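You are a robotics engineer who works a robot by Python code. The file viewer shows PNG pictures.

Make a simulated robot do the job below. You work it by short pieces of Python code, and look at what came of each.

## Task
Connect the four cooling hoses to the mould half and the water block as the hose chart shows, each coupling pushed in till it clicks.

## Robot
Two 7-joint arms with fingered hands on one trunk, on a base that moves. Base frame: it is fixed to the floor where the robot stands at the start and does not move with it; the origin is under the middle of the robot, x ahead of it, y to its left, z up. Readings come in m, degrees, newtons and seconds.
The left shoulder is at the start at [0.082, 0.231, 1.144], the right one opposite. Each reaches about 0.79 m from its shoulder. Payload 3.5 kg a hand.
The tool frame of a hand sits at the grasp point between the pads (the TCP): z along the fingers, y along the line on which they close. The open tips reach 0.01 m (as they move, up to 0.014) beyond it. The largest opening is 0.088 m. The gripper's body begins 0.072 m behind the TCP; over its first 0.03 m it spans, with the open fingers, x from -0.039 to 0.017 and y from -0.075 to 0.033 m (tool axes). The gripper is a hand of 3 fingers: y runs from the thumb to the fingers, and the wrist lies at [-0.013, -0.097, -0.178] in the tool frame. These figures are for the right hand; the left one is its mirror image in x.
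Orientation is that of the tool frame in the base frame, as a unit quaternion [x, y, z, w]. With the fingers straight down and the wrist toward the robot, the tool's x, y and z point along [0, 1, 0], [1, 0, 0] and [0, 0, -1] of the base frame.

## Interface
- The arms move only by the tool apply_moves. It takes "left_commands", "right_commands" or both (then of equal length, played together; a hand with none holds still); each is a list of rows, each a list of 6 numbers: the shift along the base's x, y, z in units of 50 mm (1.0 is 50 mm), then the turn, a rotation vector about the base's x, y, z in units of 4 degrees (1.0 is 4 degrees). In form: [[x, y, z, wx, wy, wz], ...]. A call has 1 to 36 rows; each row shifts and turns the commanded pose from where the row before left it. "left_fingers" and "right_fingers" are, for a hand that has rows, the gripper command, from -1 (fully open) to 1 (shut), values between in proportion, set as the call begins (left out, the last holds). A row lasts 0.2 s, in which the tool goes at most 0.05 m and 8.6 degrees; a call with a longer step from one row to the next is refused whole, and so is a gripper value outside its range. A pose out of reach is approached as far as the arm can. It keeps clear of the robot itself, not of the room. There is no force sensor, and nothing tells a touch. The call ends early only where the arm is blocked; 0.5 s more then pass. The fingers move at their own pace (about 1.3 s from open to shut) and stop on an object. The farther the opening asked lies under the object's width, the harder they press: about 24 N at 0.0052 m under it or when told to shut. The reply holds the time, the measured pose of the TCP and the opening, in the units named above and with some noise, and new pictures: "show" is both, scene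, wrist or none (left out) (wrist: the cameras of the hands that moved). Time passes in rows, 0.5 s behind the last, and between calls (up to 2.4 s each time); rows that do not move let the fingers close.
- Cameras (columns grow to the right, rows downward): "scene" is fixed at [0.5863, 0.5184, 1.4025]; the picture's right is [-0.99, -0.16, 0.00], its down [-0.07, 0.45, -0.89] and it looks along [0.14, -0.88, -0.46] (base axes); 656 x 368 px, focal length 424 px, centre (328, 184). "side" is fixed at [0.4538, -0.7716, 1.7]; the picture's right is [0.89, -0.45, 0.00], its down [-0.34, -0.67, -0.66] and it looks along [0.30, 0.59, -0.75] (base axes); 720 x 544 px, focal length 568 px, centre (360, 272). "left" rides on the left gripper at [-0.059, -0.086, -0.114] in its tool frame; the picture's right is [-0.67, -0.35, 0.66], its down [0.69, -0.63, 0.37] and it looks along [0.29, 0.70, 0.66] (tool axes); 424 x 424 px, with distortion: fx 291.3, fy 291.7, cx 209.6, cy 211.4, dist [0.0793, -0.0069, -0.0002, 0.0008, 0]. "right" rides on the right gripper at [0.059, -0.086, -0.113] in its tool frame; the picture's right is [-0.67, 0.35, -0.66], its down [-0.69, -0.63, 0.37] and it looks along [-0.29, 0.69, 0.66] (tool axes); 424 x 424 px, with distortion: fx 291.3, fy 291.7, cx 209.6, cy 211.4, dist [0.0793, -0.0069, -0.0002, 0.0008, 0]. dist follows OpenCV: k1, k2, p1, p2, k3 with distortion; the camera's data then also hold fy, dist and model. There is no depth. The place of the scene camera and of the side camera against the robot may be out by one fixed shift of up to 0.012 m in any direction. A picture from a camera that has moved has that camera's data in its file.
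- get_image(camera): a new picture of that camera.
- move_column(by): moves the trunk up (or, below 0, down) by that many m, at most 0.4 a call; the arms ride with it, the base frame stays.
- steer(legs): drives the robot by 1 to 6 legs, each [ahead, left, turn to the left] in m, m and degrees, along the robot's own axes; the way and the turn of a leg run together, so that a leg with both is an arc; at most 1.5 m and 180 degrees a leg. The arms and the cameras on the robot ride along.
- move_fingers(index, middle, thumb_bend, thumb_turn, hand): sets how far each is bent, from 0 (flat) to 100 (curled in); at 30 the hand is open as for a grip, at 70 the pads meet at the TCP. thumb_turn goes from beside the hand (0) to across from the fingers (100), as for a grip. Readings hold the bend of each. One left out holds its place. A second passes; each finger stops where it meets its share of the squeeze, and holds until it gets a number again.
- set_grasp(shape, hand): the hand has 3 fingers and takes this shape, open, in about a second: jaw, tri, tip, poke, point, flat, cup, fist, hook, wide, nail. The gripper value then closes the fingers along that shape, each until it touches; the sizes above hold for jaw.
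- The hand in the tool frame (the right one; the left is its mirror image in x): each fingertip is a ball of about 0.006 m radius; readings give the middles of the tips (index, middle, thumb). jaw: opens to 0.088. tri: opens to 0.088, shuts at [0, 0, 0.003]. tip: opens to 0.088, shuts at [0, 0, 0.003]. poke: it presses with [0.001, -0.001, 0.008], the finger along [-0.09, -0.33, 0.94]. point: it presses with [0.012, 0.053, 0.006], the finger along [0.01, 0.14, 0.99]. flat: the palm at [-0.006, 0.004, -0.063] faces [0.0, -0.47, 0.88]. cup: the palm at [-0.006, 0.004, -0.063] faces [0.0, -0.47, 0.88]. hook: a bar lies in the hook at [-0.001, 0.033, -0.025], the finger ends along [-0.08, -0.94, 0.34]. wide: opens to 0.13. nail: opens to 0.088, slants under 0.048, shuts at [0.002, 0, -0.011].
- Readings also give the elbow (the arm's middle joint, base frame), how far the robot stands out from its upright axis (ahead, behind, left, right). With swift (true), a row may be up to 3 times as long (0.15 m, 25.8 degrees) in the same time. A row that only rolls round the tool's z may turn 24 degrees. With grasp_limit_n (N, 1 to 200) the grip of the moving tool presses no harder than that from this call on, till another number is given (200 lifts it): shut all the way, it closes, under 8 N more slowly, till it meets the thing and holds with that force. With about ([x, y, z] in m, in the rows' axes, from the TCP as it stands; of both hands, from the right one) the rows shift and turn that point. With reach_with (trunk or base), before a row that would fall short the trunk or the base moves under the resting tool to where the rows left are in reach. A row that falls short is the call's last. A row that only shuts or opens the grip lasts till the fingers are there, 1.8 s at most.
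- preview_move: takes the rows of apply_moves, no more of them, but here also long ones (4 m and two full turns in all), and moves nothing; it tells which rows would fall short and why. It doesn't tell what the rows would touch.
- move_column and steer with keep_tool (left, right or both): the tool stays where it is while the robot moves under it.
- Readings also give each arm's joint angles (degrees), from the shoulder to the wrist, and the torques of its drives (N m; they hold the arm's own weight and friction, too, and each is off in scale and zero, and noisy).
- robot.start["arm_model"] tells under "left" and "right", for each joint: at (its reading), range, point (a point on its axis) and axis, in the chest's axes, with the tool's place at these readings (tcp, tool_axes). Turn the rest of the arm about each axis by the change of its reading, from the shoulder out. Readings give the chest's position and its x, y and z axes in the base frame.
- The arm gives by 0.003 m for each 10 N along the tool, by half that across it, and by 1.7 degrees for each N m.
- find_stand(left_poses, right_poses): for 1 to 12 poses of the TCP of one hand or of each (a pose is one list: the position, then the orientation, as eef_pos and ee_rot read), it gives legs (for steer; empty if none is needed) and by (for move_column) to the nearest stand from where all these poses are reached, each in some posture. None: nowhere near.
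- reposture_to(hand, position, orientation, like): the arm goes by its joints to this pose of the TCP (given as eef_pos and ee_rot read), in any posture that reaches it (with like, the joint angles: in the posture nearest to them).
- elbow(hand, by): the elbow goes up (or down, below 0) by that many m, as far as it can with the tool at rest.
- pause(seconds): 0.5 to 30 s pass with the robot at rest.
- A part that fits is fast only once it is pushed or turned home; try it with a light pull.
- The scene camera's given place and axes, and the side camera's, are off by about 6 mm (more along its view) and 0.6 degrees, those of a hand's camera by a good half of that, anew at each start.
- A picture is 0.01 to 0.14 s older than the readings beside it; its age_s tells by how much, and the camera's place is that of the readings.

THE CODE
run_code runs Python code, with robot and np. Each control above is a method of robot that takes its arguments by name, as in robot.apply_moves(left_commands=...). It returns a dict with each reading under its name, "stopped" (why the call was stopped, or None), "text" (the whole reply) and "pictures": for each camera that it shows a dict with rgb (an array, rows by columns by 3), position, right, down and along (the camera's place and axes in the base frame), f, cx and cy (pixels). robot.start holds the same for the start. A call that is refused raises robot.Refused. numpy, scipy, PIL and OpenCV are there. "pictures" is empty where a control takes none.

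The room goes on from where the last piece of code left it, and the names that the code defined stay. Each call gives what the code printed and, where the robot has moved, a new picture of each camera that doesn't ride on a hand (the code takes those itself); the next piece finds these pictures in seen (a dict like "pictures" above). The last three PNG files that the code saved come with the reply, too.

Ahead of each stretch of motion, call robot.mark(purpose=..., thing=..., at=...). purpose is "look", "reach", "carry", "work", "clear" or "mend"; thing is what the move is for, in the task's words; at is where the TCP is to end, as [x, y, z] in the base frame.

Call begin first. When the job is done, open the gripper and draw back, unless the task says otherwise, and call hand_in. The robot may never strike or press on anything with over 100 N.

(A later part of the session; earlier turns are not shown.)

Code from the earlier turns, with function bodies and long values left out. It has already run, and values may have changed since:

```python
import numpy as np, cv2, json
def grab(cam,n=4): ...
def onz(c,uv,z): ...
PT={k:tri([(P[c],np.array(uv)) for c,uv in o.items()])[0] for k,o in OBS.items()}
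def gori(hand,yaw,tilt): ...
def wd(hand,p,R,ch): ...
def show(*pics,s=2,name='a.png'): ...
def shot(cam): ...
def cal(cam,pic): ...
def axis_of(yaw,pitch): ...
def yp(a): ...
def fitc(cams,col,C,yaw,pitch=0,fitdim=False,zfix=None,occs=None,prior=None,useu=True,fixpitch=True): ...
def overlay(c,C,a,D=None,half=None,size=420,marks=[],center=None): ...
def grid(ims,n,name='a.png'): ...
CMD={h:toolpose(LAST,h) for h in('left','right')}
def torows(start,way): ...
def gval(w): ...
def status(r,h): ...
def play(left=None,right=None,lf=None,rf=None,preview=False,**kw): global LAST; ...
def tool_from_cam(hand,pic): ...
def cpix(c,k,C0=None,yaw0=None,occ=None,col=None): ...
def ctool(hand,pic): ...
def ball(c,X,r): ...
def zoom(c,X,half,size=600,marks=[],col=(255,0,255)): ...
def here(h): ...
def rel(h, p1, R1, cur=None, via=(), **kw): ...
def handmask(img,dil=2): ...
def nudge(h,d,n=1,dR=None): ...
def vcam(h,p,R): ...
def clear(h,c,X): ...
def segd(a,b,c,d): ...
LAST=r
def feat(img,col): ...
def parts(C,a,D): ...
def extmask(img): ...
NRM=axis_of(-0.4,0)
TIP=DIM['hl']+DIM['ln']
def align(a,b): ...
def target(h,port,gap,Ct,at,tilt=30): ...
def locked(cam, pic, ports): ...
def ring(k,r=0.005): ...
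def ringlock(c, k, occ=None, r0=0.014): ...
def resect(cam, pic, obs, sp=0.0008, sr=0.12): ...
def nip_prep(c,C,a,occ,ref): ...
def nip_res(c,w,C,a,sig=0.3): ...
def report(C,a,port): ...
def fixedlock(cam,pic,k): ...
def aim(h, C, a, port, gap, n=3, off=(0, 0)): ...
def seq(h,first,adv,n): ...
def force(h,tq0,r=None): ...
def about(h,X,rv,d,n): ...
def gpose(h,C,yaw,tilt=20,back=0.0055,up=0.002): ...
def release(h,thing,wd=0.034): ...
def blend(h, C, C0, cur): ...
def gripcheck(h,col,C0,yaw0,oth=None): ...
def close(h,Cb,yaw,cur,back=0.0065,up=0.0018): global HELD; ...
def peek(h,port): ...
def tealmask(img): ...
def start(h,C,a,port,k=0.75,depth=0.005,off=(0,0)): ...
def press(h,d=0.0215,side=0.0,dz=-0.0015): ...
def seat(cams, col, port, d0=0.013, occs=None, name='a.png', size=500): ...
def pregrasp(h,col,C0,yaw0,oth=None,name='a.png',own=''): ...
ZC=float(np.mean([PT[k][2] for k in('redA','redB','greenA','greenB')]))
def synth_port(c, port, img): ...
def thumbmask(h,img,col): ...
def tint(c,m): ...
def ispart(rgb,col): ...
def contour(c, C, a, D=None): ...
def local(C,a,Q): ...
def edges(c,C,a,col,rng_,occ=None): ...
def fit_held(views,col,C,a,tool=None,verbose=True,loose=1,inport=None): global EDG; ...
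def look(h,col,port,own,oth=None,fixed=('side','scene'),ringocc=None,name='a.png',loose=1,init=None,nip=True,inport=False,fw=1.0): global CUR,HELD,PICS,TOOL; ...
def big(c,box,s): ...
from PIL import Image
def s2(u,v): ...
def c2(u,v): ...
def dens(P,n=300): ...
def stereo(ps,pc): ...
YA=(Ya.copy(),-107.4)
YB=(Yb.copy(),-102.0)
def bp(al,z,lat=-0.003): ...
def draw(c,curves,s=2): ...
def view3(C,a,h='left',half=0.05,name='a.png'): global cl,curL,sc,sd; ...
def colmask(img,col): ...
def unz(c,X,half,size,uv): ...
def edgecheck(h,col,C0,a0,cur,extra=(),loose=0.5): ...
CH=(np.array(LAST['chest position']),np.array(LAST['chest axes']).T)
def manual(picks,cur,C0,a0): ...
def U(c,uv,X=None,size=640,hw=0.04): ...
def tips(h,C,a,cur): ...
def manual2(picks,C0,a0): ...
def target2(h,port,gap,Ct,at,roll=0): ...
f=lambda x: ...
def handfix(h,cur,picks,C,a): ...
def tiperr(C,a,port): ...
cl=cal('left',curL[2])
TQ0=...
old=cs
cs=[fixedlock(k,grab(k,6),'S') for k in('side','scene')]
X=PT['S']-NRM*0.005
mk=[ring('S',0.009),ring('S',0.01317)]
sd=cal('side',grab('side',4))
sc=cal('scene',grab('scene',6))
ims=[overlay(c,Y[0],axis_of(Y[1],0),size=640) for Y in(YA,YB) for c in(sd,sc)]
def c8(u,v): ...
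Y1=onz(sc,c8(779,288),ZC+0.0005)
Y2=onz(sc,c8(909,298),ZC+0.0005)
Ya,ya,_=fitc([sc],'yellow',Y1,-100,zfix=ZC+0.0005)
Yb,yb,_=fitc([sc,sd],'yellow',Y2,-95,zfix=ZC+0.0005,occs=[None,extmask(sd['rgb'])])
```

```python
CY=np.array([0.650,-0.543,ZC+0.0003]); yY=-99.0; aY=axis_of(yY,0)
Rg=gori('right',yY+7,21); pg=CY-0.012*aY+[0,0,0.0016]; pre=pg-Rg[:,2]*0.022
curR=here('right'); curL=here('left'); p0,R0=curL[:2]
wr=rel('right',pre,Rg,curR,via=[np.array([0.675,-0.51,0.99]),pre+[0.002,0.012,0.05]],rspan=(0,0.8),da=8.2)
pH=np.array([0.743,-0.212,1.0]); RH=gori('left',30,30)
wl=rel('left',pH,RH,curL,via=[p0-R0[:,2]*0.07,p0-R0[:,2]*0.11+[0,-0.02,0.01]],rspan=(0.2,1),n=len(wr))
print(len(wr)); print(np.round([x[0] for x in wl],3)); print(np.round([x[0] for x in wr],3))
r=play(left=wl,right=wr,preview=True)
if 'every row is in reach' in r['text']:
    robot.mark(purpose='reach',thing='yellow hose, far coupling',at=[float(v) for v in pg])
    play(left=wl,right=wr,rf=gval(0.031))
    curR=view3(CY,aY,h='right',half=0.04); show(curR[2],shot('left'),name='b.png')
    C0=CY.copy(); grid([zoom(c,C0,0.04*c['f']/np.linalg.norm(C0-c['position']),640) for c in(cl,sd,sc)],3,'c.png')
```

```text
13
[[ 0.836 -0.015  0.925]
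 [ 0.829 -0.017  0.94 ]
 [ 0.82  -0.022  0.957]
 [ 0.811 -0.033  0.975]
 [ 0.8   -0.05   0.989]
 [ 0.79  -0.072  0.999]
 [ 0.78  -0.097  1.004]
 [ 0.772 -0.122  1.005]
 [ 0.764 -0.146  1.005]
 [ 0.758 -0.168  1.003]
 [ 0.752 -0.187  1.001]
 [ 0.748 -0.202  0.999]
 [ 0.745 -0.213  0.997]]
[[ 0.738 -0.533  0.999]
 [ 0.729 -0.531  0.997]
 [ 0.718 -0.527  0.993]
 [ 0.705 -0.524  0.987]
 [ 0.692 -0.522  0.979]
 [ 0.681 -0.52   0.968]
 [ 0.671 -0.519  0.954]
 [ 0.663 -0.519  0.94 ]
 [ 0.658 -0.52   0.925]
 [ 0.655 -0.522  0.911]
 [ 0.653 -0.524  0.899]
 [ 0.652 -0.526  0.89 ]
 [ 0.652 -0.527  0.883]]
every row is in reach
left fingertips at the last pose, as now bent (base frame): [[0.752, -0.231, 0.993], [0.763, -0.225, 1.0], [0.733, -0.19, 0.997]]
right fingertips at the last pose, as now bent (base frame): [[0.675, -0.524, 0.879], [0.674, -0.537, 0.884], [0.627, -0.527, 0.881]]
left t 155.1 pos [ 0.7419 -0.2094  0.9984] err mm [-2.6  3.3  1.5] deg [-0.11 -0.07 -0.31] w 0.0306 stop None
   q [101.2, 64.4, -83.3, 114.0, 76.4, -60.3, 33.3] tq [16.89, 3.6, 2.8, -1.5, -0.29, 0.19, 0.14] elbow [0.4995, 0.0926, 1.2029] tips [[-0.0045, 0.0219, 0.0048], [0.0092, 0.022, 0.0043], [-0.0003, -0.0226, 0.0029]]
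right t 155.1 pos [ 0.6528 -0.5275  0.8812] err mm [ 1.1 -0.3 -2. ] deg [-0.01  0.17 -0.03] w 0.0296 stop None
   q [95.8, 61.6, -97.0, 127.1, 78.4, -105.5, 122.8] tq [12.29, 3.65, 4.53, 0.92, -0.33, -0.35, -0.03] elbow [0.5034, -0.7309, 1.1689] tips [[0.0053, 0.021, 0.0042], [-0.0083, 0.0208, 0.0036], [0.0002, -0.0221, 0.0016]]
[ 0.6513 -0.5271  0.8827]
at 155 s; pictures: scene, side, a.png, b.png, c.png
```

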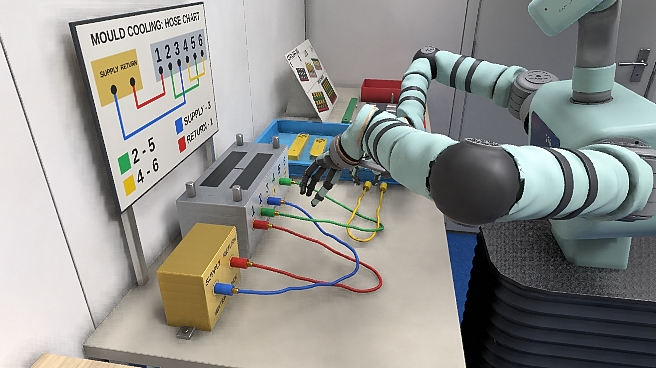

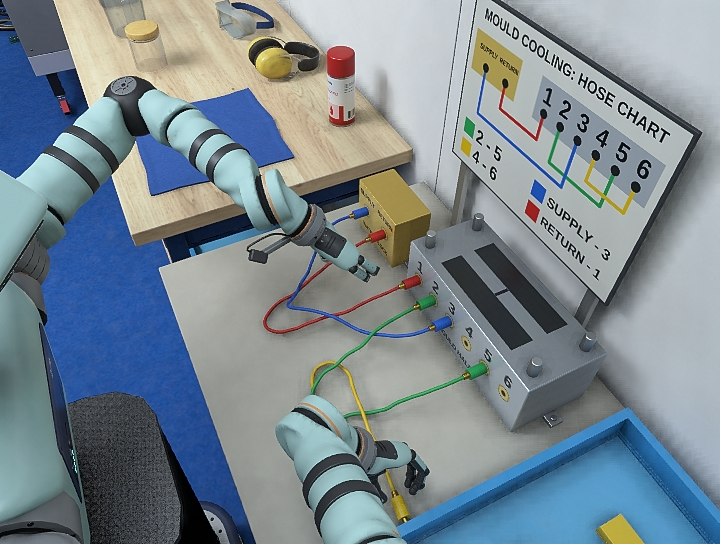

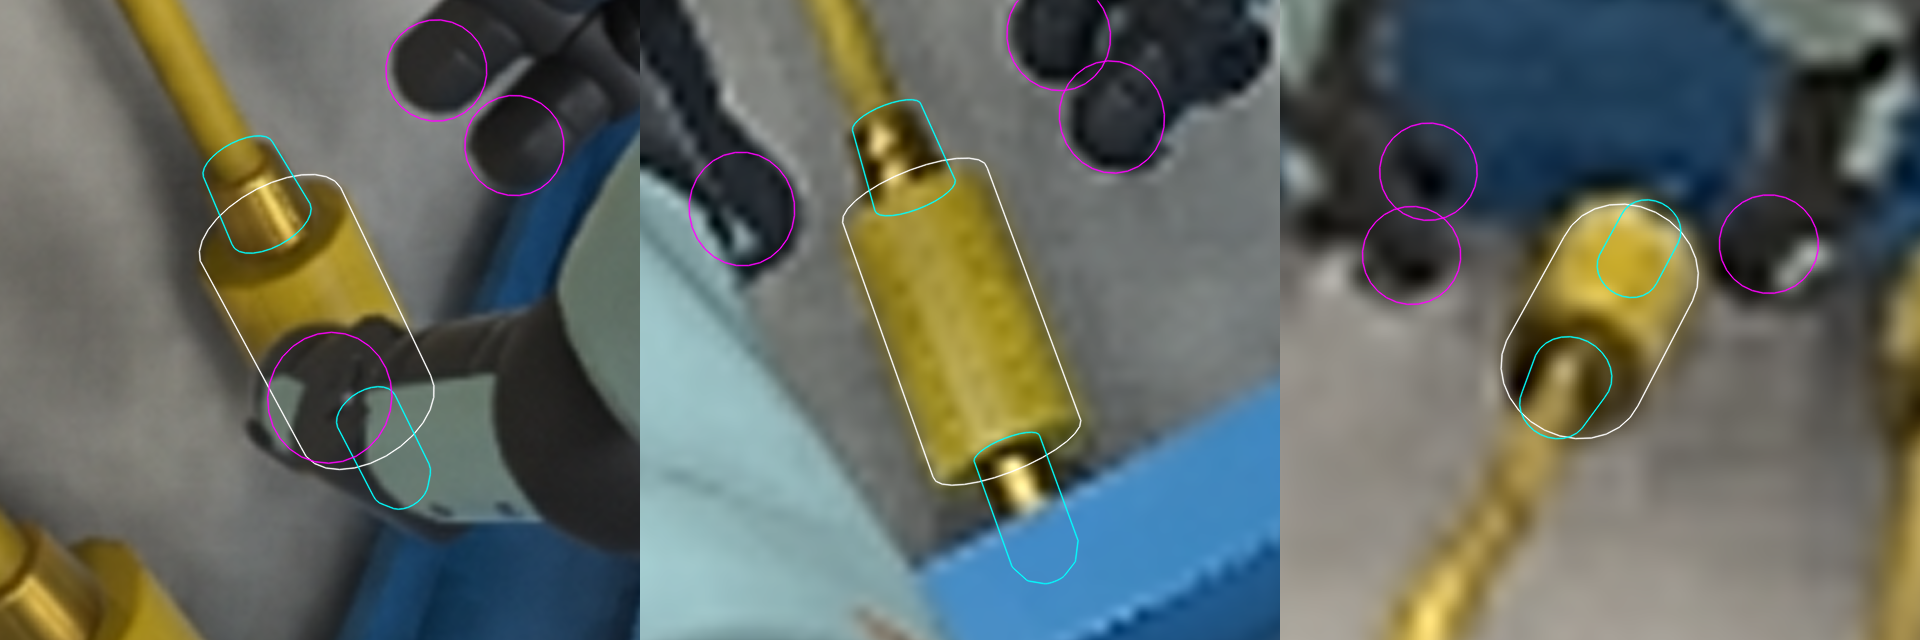

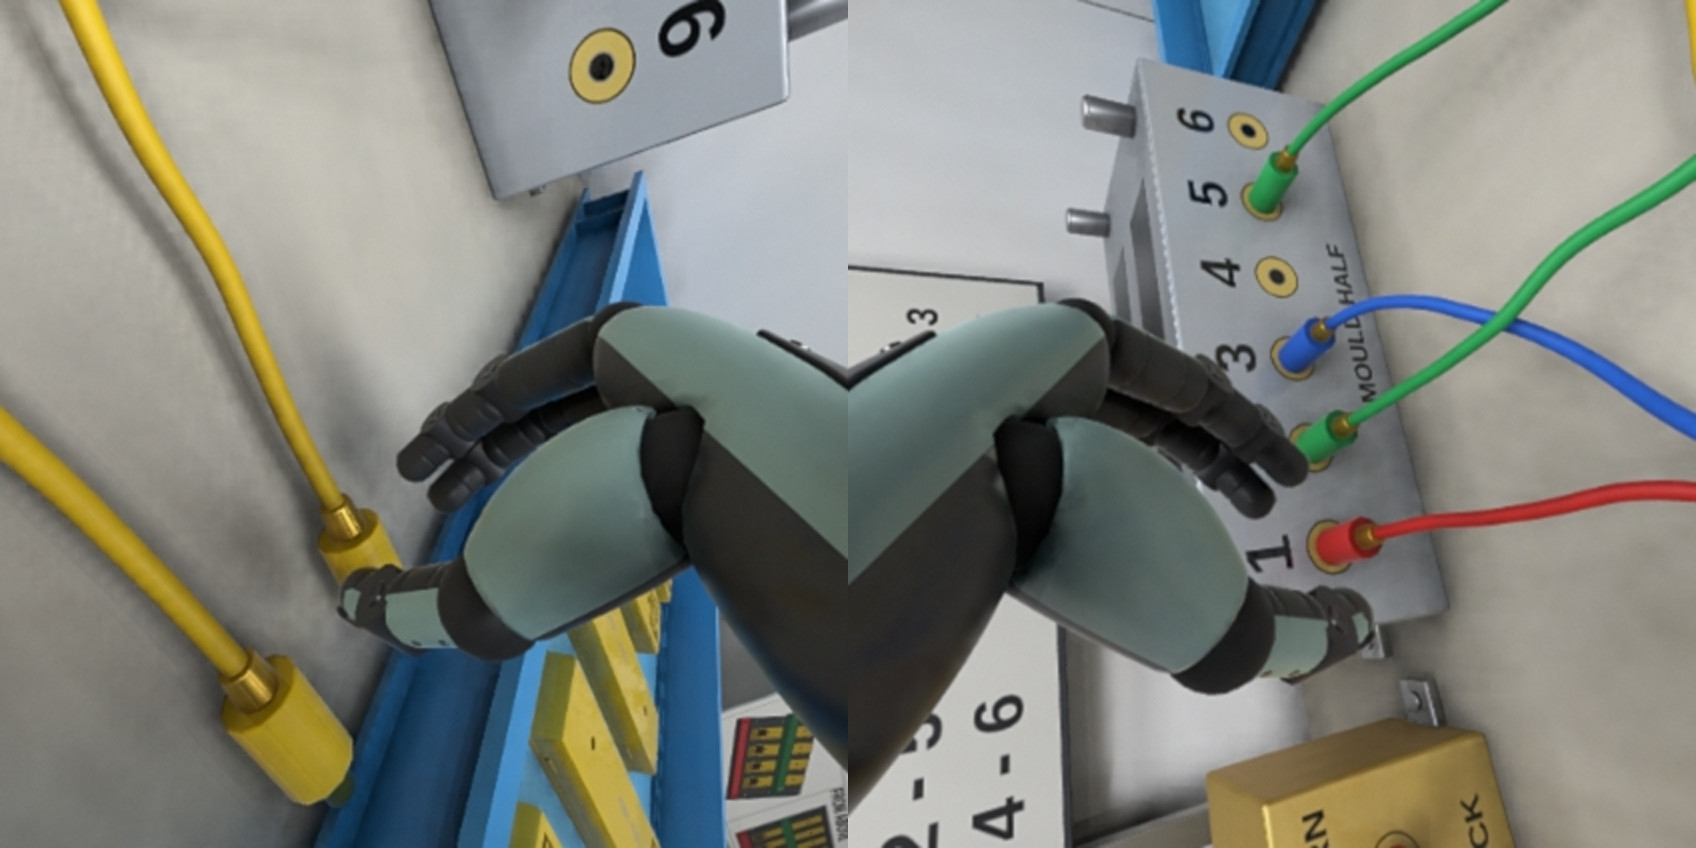

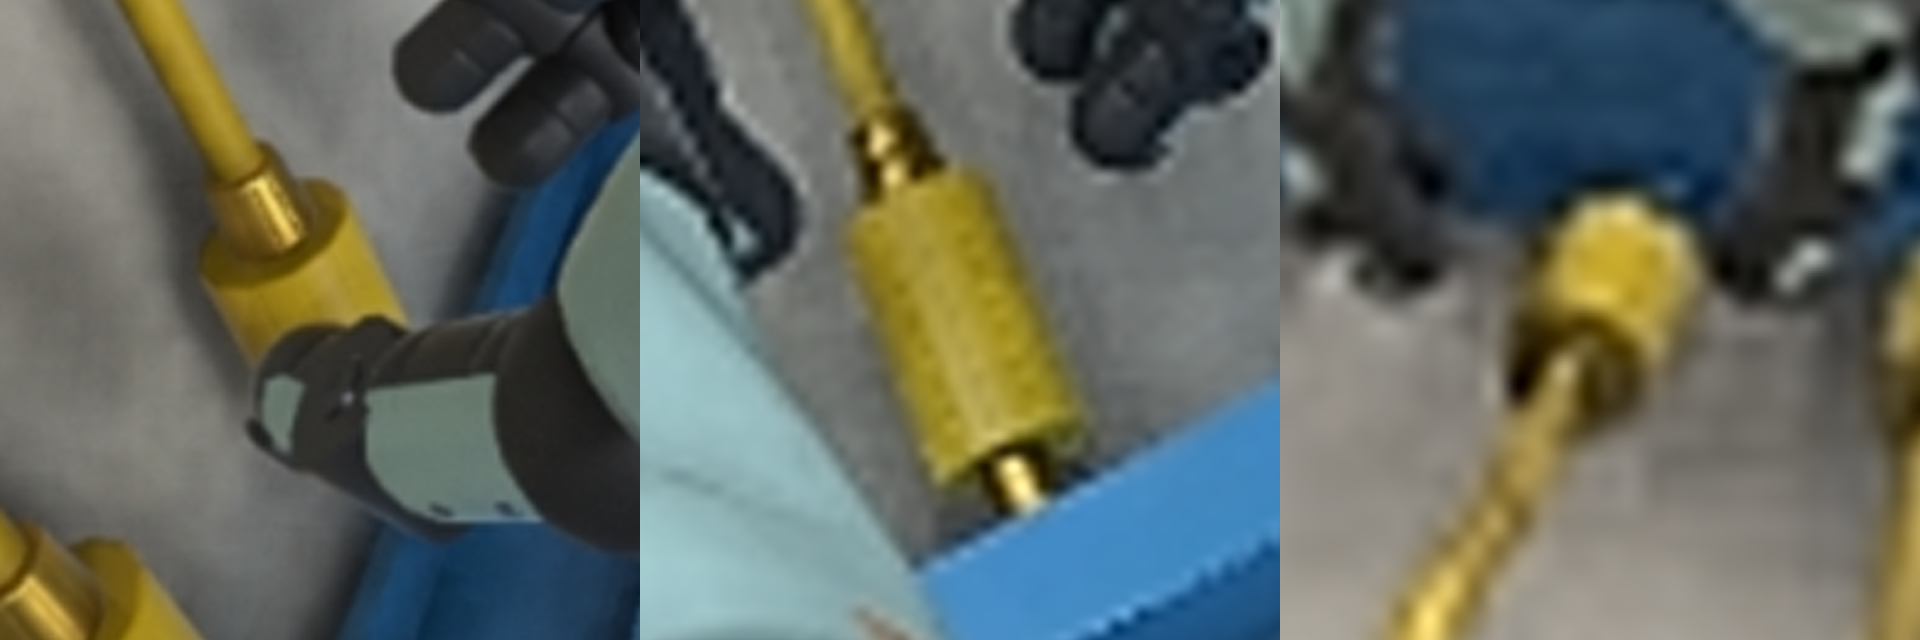

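```python
picks=[(cl,-0.015,U(cl,(273,228)),0.3),(cl,-0.0245,U(cl,(240,165)),0.3),(sd,-0.015,U(sd,(273,186)),1),(sd,0.015,U(sd,(370,450)),1),(sc,-0.015,U(sc,(295,365)),1),(sc,0.015,U(sc,(350,258)),0.5)]
C1,a1=manual2(picks,CY,aY)
CY,aY=C1,a1; yY,pY=yp(aY); nY=np.cross(np.cross(aY,[0,0,1.]),aY); nY/=np.linalg.norm(nY); eY=np.cross(aY,nY)
cur2=handfix('right',curR,[(-0.015,U(cl,(273,228))),(-0.0245,U(cl,(240,165)))],CY,aY); tips('right',CY,aY,cur2)
pg=CY-0.0118*aY+0.0015*nY-0.0008*eY; mv=pg-cur2[0]; print(mv,pg)
if pg[2]>0.8612 and np.linalg.norm(mv)<0.026:
    play(right=nudge('right',mv,2))
    curR=view3(CY,aY,h='right',half=0.04); tips('right',CY,aY,curR); print('by eef'); tips('right',CY,aY,(np.array(LAST['right_eef_pos']),curR[1]))
    C0=CY.copy(); grid([zoom(c,C0,0.04*c['f']/np.linalg.norm(C0-c['position']),640) for c in(cl,sd,sc)],3,'c.png')
```

```text
[ 649.9 -543.   861.1  -97.8   -0.9] [ 0.1 -0.2  0.1 -0.2 -0.1  0.6 -0.1 -0.3 -0.   0.1 -0.1  0.2 -0.   0.
  0.2  0.1 -0.2]
hand shift [ 0.9 -0.5 -0.7] [ 0.2  0.2  0.2 -0.1  0.9 -0.5 -0.7 -0.7 -0.1  1.1]
  tcp s -15.9 right -0.2 u 20.7
  index s -21.3 right -20.8 u 14.8
  middle s -8.9 right -21.8 u 20.4
  thumb s -13.3 right 21.8 u 19.1
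[ 0.00010104 -0.00384669 -0.01923193] [ 0.65233207 -0.5314325   0.86281803]
right t 155.9 pos [ 0.6504 -0.5319  0.8629] err mm [-1.4 -0.8 -1. ] deg [-0.01  0.17 -0.03] w 0.0296 stop None
   q [93.1, 61.1, -97.8, 126.2, 74.7, -104.4, 123.0] tq [12.5, 3.26, 4.35, 1.22, -0.39, -0.39, 0.03] elbow [0.5046, -0.7328, 1.1586] tips [[0.0053, 0.021, 0.0042], [-0.0083, 0.0208, 0.0036], [0.0002, -0.0221, 0.0016]]
[ 0.6528 -0.5325  0.8621]
  tcp s -10.8 right -1.4 u 0.8
  index s -16.2 right -22.0 u -5.1
  middle s -3.8 right -23.0 u 0.6
  thumb s -8.2 right 20.5 u -0.7
by eef
  tcp s -11.1 right 1.1 u 1.6
  index s -16.5 right -19.5 u -4.3
  middle s -4.1 right -20.5 u 1.4
  thumb s -8.5 right 23.0 u 0.0
at 156 s; pictures: scene, side, a.png, c.png
```

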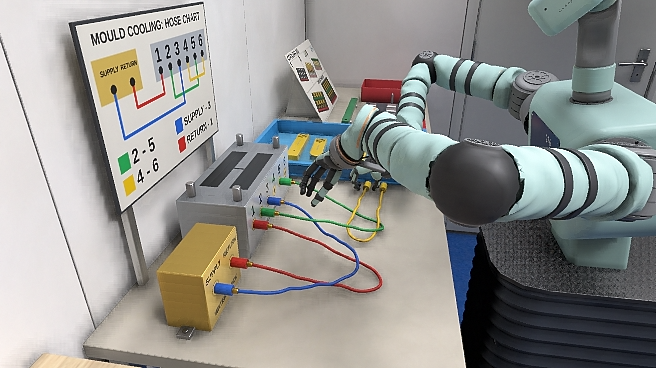

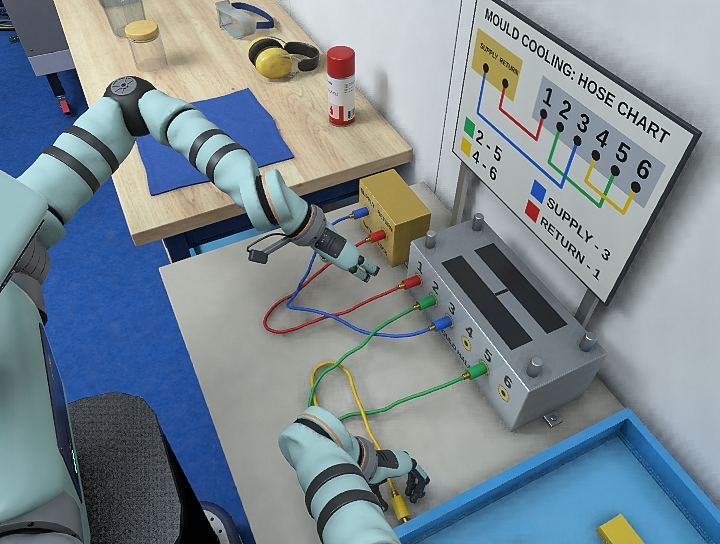

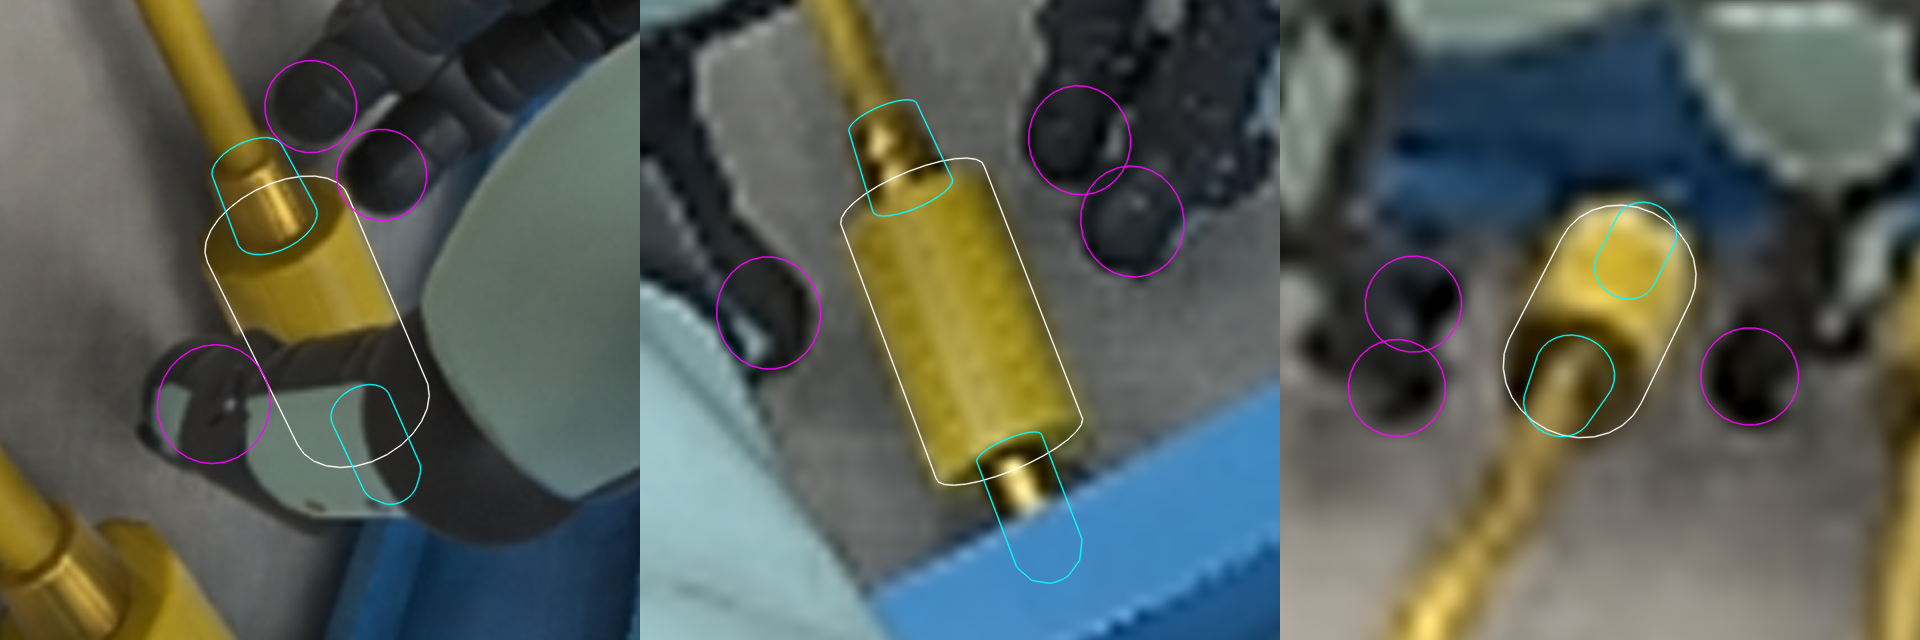

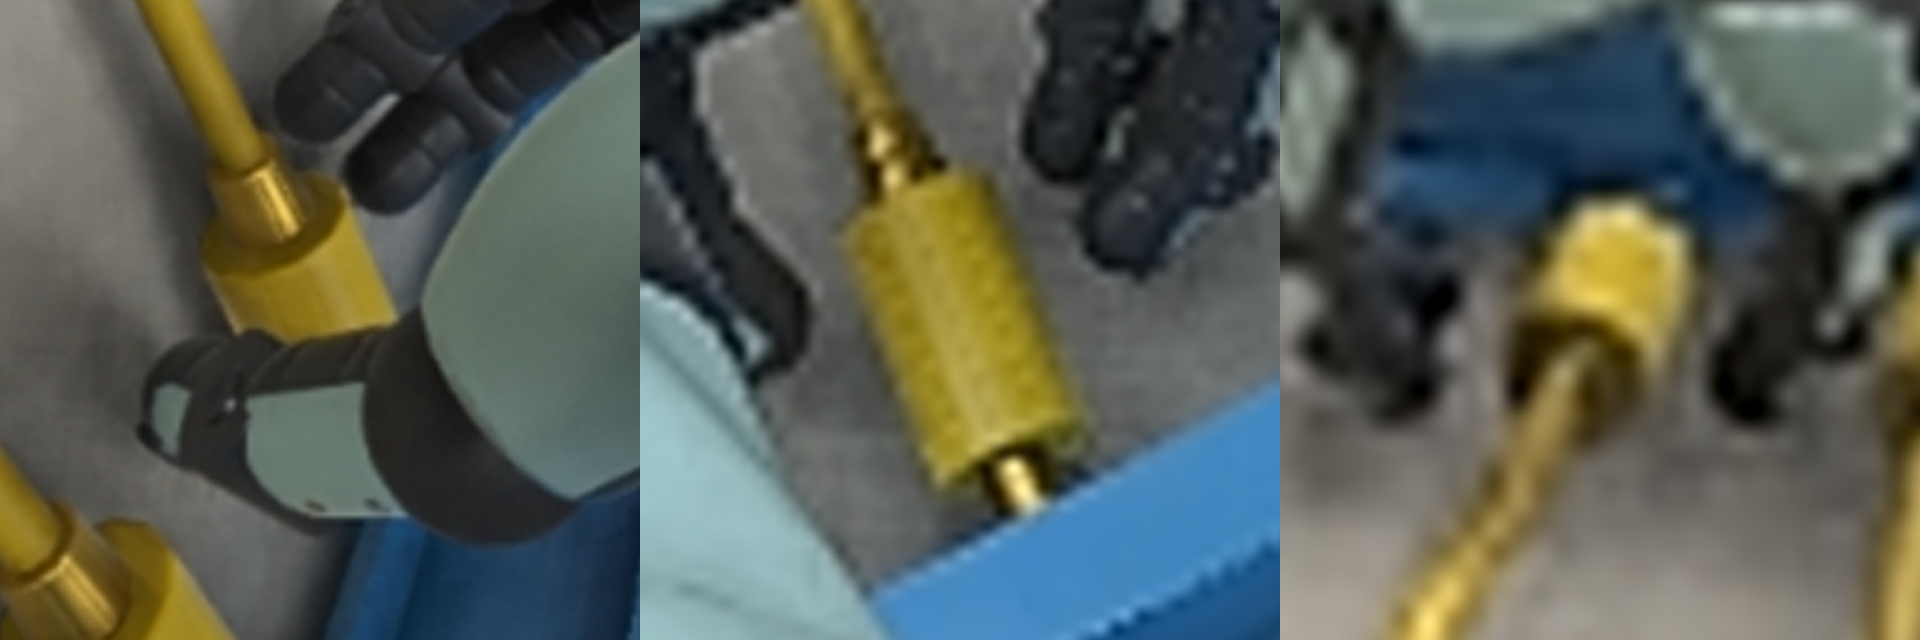

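```python
cur2=handfix('right',curR,[(-0.015,U(cl,(272,226))),(-0.0245,U(cl,(243,158)))],CY,aY); tips('right',CY,aY,cur2)
d=cur2[0]-CY; mv=aY*np.clip(-0.0119-d@aY,-0.0015,0.001)+nY*np.clip(0.0015-d@nY,-0.0008,0.0008)+eY*np.clip(-0.0008-d@eY,-0.001,0.001); print(mv)
robot.mark(purpose='reach',thing='yellow hose, far coupling (grip)',at=[float(v) for v in cur2[0]+mv])
w=nudge('right',mv); play(right=w*7,rf=1.0)
curR=view3(CY,aY,h='right',half=0.04)
grid([zoom(c,C0,0.04*c['f']/np.linalg.norm(C0-c['position']),640) for c in(cl,sd,sc)],3,'c.png')
```

```text
hand shift [-0.8  0.5  1. ] [ 0.4 -0.9  0.3  0.3 -0.8  0.5  1.   2.  -0.2  0.3]
  tcp s -11.2 right -0.6 u 1.8
  index s -16.6 right -21.1 u -4.1
  middle s -4.2 right -22.2 u 1.6
  thumb s -8.6 right 21.4 u 0.3
[ 0.0003172   0.00070068 -0.00030667]
right t 158.4 pos [ 0.6522 -0.5296  0.8633] err mm [ 0.1  0.8 -0.3] deg [-0.02  0.04  0.16] w 0.0083 stop None
   q [93.1, 60.9, -97.8, 126.0, 74.7, -104.4, 123.0] tq [12.2, 3.28, 4.18, 0.95, -0.2, -0.28, -0.03] elbow [0.5023, -0.7309, 1.1543] tips [[0.0051, 0.0091, 0.0025], [-0.0095, 0.0118, 0.0032], [0.0004, -0.0127, 0.0022]]
[ 0.6524 -0.5293  0.8628]
at 158 s; pictures: scene, side, a.png, c.png
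```

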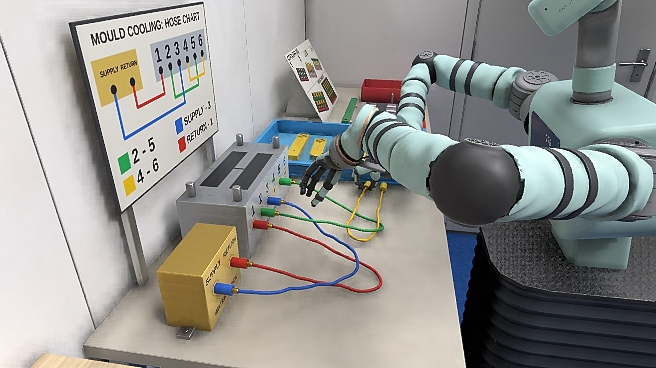

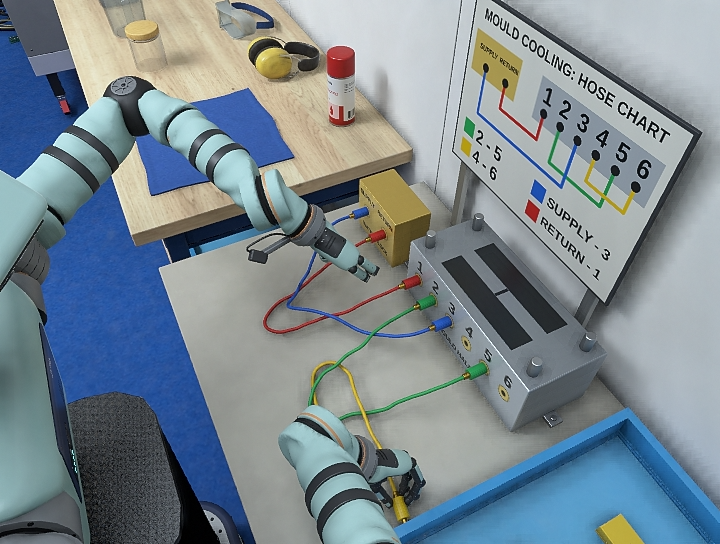

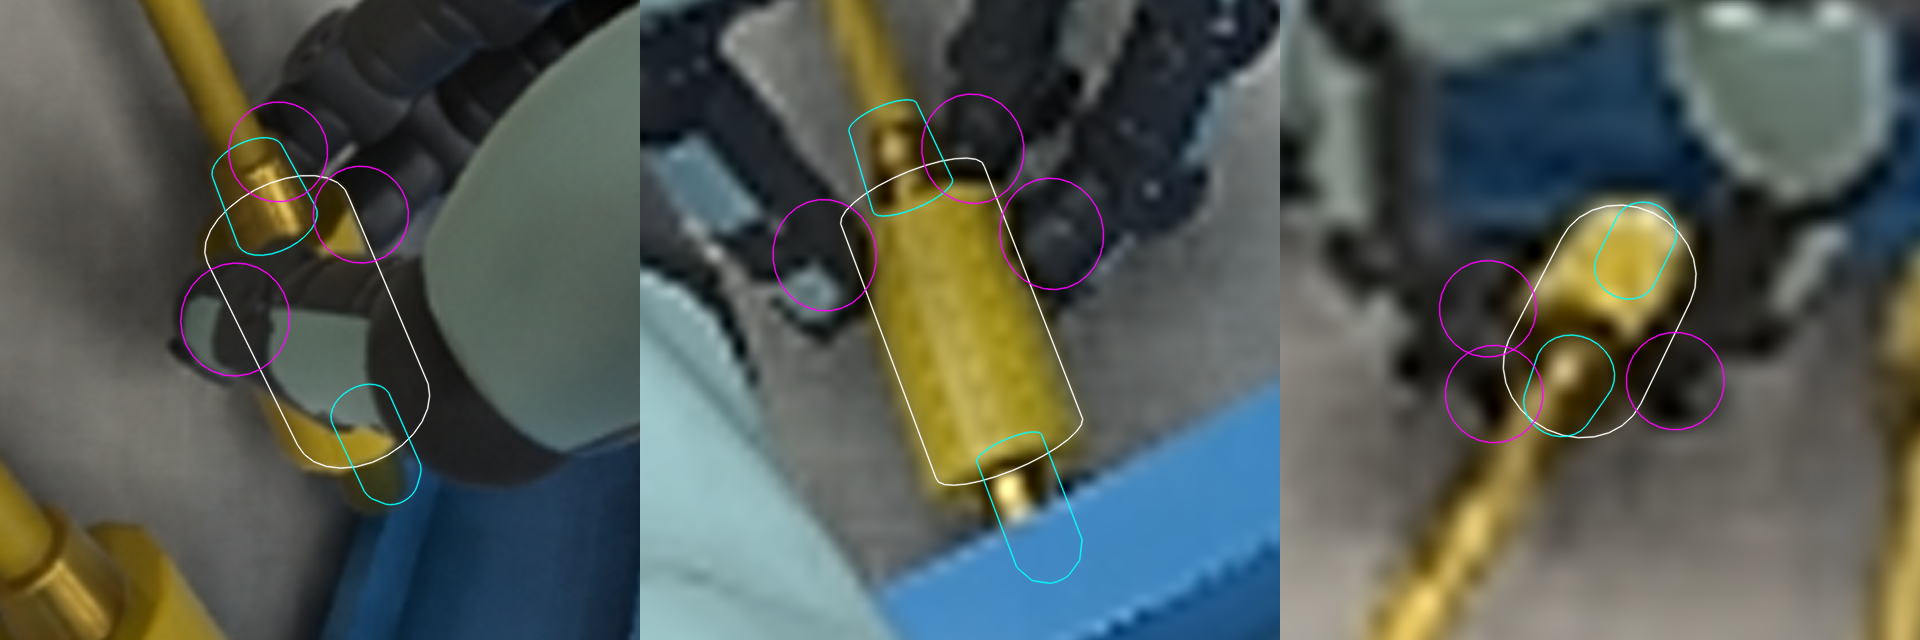

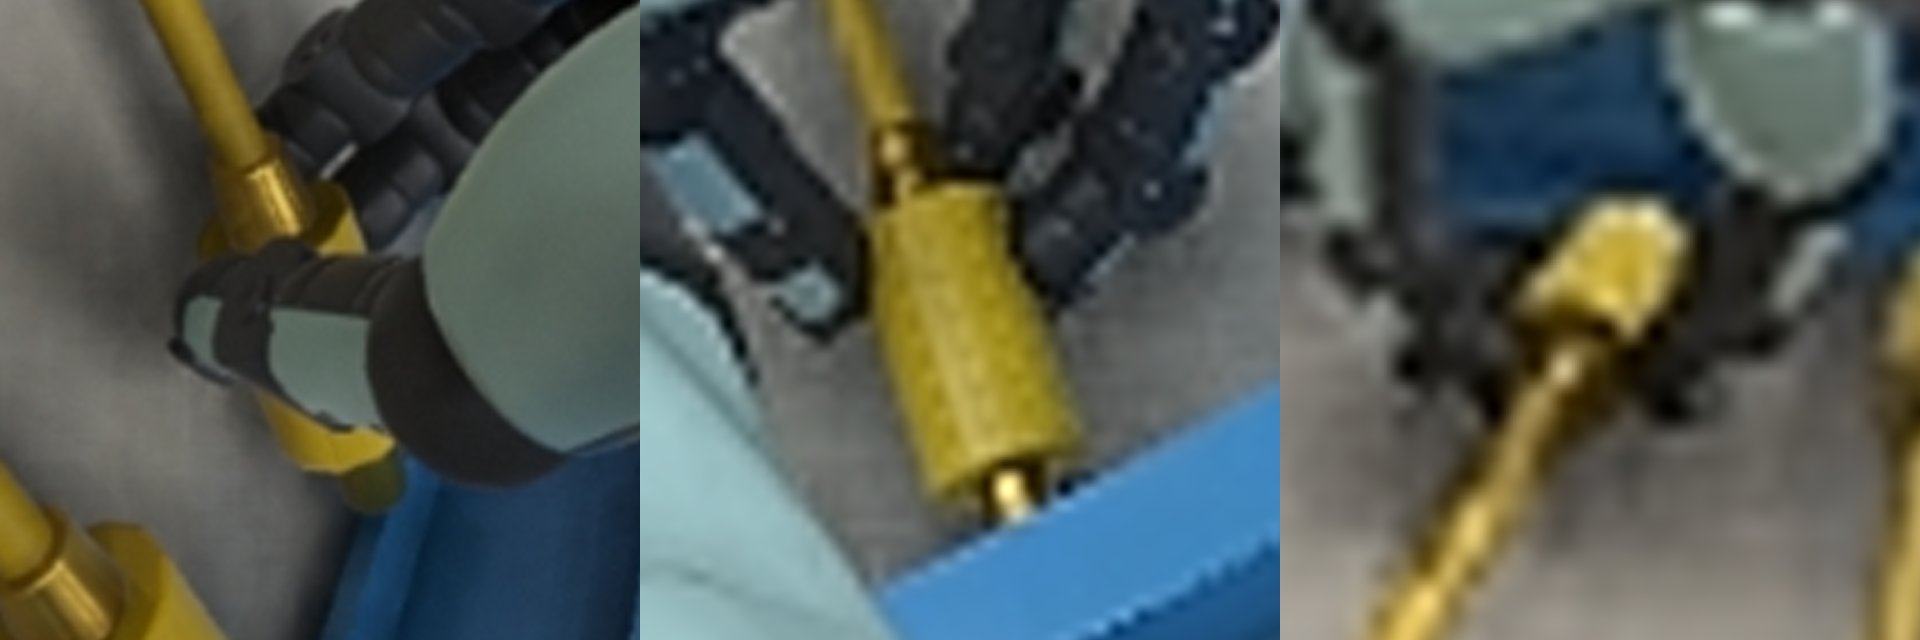

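```python
picks=[(cl,-0.015,U(cl,(274,228)),0.3),(cl,-0.0245,U(cl,(245,158)),0.3),(cl,0.027,U(cl,(373,485)),0.3),(sd,-0.015,U(sd,(286,197)),1),(sd,0.015,U(sd,(365,462)),1),(sc,-0.015,U(sc,(292,358)),0.7)]
C1,a1=manual2(picks,CY+aY*0.0015,aY)
cur2=handfix('right',curR,[(-0.015,U(cl,(274,228))),(-0.0245,U(cl,(245,158))),(0.027,U(cl,(373,485)))],C1,a1); tips('right',C1,a1,cur2)
p,R=cur2[:2]; HELD=dict(Ct=R.T@(C1-p),at=R.T@a1); print(HELD)
grid([overlay(c,C1,a1,size=640,half=0.04*c['f']/np.linalg.norm(C1-c['position'])) for c in(cl,sd,sc)],3)
```

```text
[ 650.  -543.7  859.9 -100.9   -2.2] [ 0.1 -0.2  0.3  0.   0.2  0.  -0.3  0.3  0.  -0.1 -0.1  0.5  0.   0.1
 -0.4 -0.3 -0.2]
hand shift [ 0.1 -0.   0.4] [-0.5 -0.8  0.4  0.3  0.2  0.2  0.1 -0.   0.4  0.4  0.3 -0.1]
  tcp s -14.7 right 0.3 u 2.7
  index s -19.8 right -8.1 u -1.6
  middle s -6.6 right -12.9 u 3.5
  thumb s -12.3 right 12.8 u 0.6
{'Ct': array([-0.01234314, -0.00196427,  0.00823905]), 'at': array([-0.90912365, -0.15345527,  0.38722818])}
at 158 s; pictures: a.png
```

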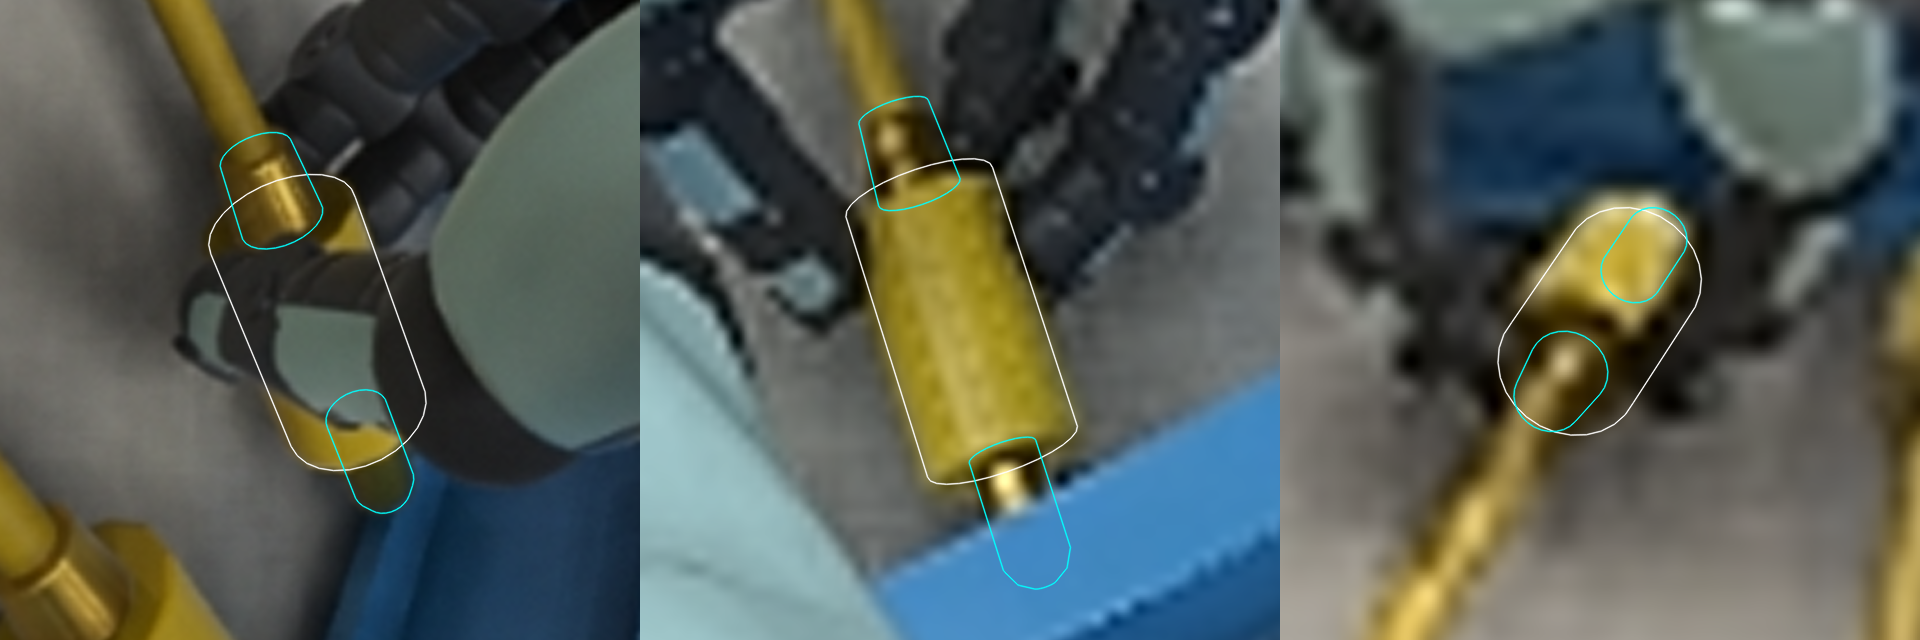

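```python
at=HELD['at']+[0.02,-0.02,0.06]; HELD['at']=at/np.linalg.norm(at); HELD['Ct']+=[0.0003,0,0.0008]
pt,Rt=target2('right','4',0.011,HELD['Ct'],HELD['at'],0); print(pt,wd('right',pt+NRM*0.036,Rt,CH),np.degrees(np.arcsin(Rt[0,2])))
w=rel('right',pt,Rt,cur2,via=[p+np.array([0.003,0.045,0.012]),np.array([0.665,-0.45,0.955]),np.array([0.72,-0.385,0.955]),pt-NRM*0.06+[0,0,0.008]],rspan=(0.1,0.88),ds=0.025,da=7.5)
for q,Rq in w: print(q.round(3),(q+Rq@(HELD['Ct']+TIP*HELD['at'])).round(3))
r=play(right=w+seq('right',w[-1:],0.037,2),preview=True)
```

```text
[ 0.81183872 -0.37575041  0.91805141] 0.5504306125806836 26.3109014587052
[ 0.652 -0.525  0.865] [ 0.644 -0.569  0.858]
[ 0.653 -0.519  0.869] [ 0.645 -0.562  0.861]
[ 0.654 -0.511  0.873] [ 0.646 -0.555  0.866]
[ 0.656 -0.503  0.879] [ 0.649 -0.547  0.872]
[ 0.658 -0.495  0.886] [ 0.655 -0.539  0.879]
[ 0.661 -0.486  0.894] [ 0.663 -0.53   0.887]
[ 0.664 -0.476  0.902] [ 0.671 -0.52   0.896]
[ 0.669 -0.466  0.91 ] [ 0.681 -0.509  0.904]
[ 0.675 -0.455  0.918] [ 0.692 -0.496  0.912]
[ 0.682 -0.444  0.925] [ 0.705 -0.483  0.92 ]
[ 0.691 -0.433  0.931] [ 0.718 -0.469  0.926]
[ 0.7   -0.422  0.935] [ 0.732 -0.454  0.93 ]
[ 0.711 -0.412  0.938] [ 0.746 -0.439  0.933]
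[ 0.722 -0.402  0.938] [ 0.761 -0.425  0.934]
[ 0.734 -0.394  0.937] [ 0.775 -0.412  0.933]
[ 0.746 -0.388  0.934] [ 0.789 -0.401  0.931]
[ 0.758 -0.383  0.931] [ 0.802 -0.392  0.928]
[ 0.77  -0.38   0.928] [ 0.814 -0.384  0.925]
[ 0.781 -0.378  0.925] [ 0.825 -0.378  0.922]
[ 0.79  -0.377  0.922] [ 0.835 -0.377  0.92 ]
[ 0.799 -0.377  0.921] [ 0.844 -0.377  0.918]
[ 0.806 -0.377  0.919] [ 0.851 -0.376  0.917]
[ 0.811 -0.377  0.918] [ 0.856 -0.376  0.916]
every row is in reach
right fingertips at the last pose, as now bent (base frame): [[0.844, -0.368, 0.913], [0.855, -0.363, 0.92], [0.851, -0.388, 0.916]]
at 158 s; pictures: scene, side
```

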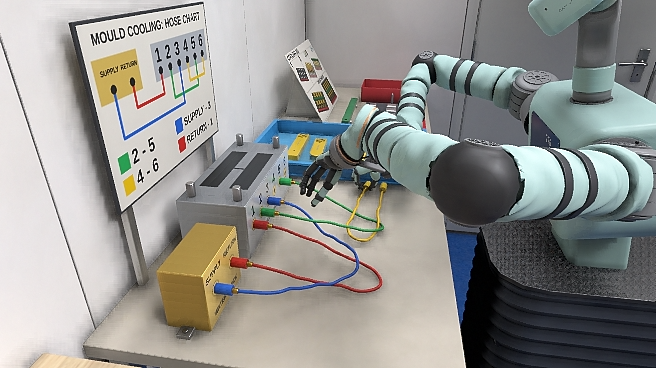

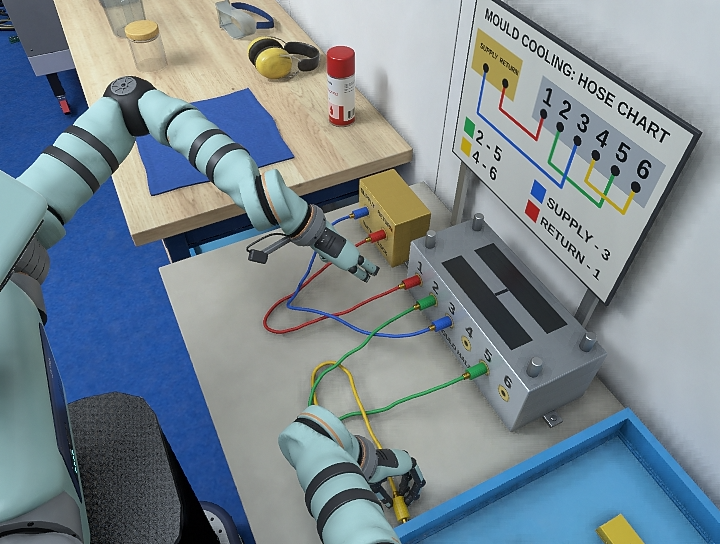

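```python
w=rel('right',pt,Rt,cur2,via=[p+np.array([0.003,0.04,0.012]),np.array([0.70,-0.485,0.955]),np.array([0.745,-0.40,0.965]),pt-NRM*0.05+[0,0,0.010]],rspan=(0.08,0.88),ds=0.025,da=7.5)
print(np.round([np.r_[q,q+Rq@(HELD['Ct']+TIP*HELD['at'])] for q,Rq in w[::2]],3))
r=play(right=w+seq('right',w[-1:],0.037,2),preview=True)
if 'every row is in reach' in r['text']:
    robot.mark(purpose='carry',thing='yellow hose coupling to port 4',at=[float(v) for v in pt])
    play(right=w); TQ0=np.array(LAST['right_joint torques']); peek('right','4')
```

```text
[[ 0.653 -0.525  0.866  0.644 -0.569  0.859]
 [ 0.657 -0.513  0.875  0.649 -0.556  0.868]
 [ 0.667 -0.5    0.89   0.667 -0.544  0.883]
 [ 0.68  -0.485  0.907  0.69  -0.528  0.901]
 [ 0.696 -0.467  0.923  0.716 -0.507  0.918]
 [ 0.714 -0.446  0.936  0.744 -0.479  0.931]
 [ 0.733 -0.424  0.942  0.771 -0.448  0.938]
 [ 0.753 -0.403  0.94   0.795 -0.417  0.937]
 [ 0.772 -0.387  0.933  0.817 -0.392  0.93 ]
 [ 0.791 -0.379  0.925  0.835 -0.379  0.922]
 [ 0.806 -0.377  0.92   0.851 -0.377  0.917]]
every row is in reach
right fingertips at the last pose, as now bent (base frame): [[0.844, -0.368, 0.914], [0.856, -0.363, 0.92], [0.851, -0.388, 0.917]]
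right t 163.2 pos [ 0.811  -0.3753  0.9174] err mm [-0.4  1.5 -1.1] deg [ 0.15  0.27 -0.03] w 0.0073 stop None
   q [89.0, 46.0, -76.8, 74.5, 127.2, -49.4, -60.8] tq [17.9, 4.85, 5.53, 0.45, 0.14, 0.28, 0.01] elbow [0.538, -0.6709, 1.1216] tips [[0.0051, 0.009, 0.0032], [-0.0088, 0.0107, 0.0029], [0.001, -0.0123, 0.0019]]
at 163 s; pictures: scene, side, b.png, a.png
```

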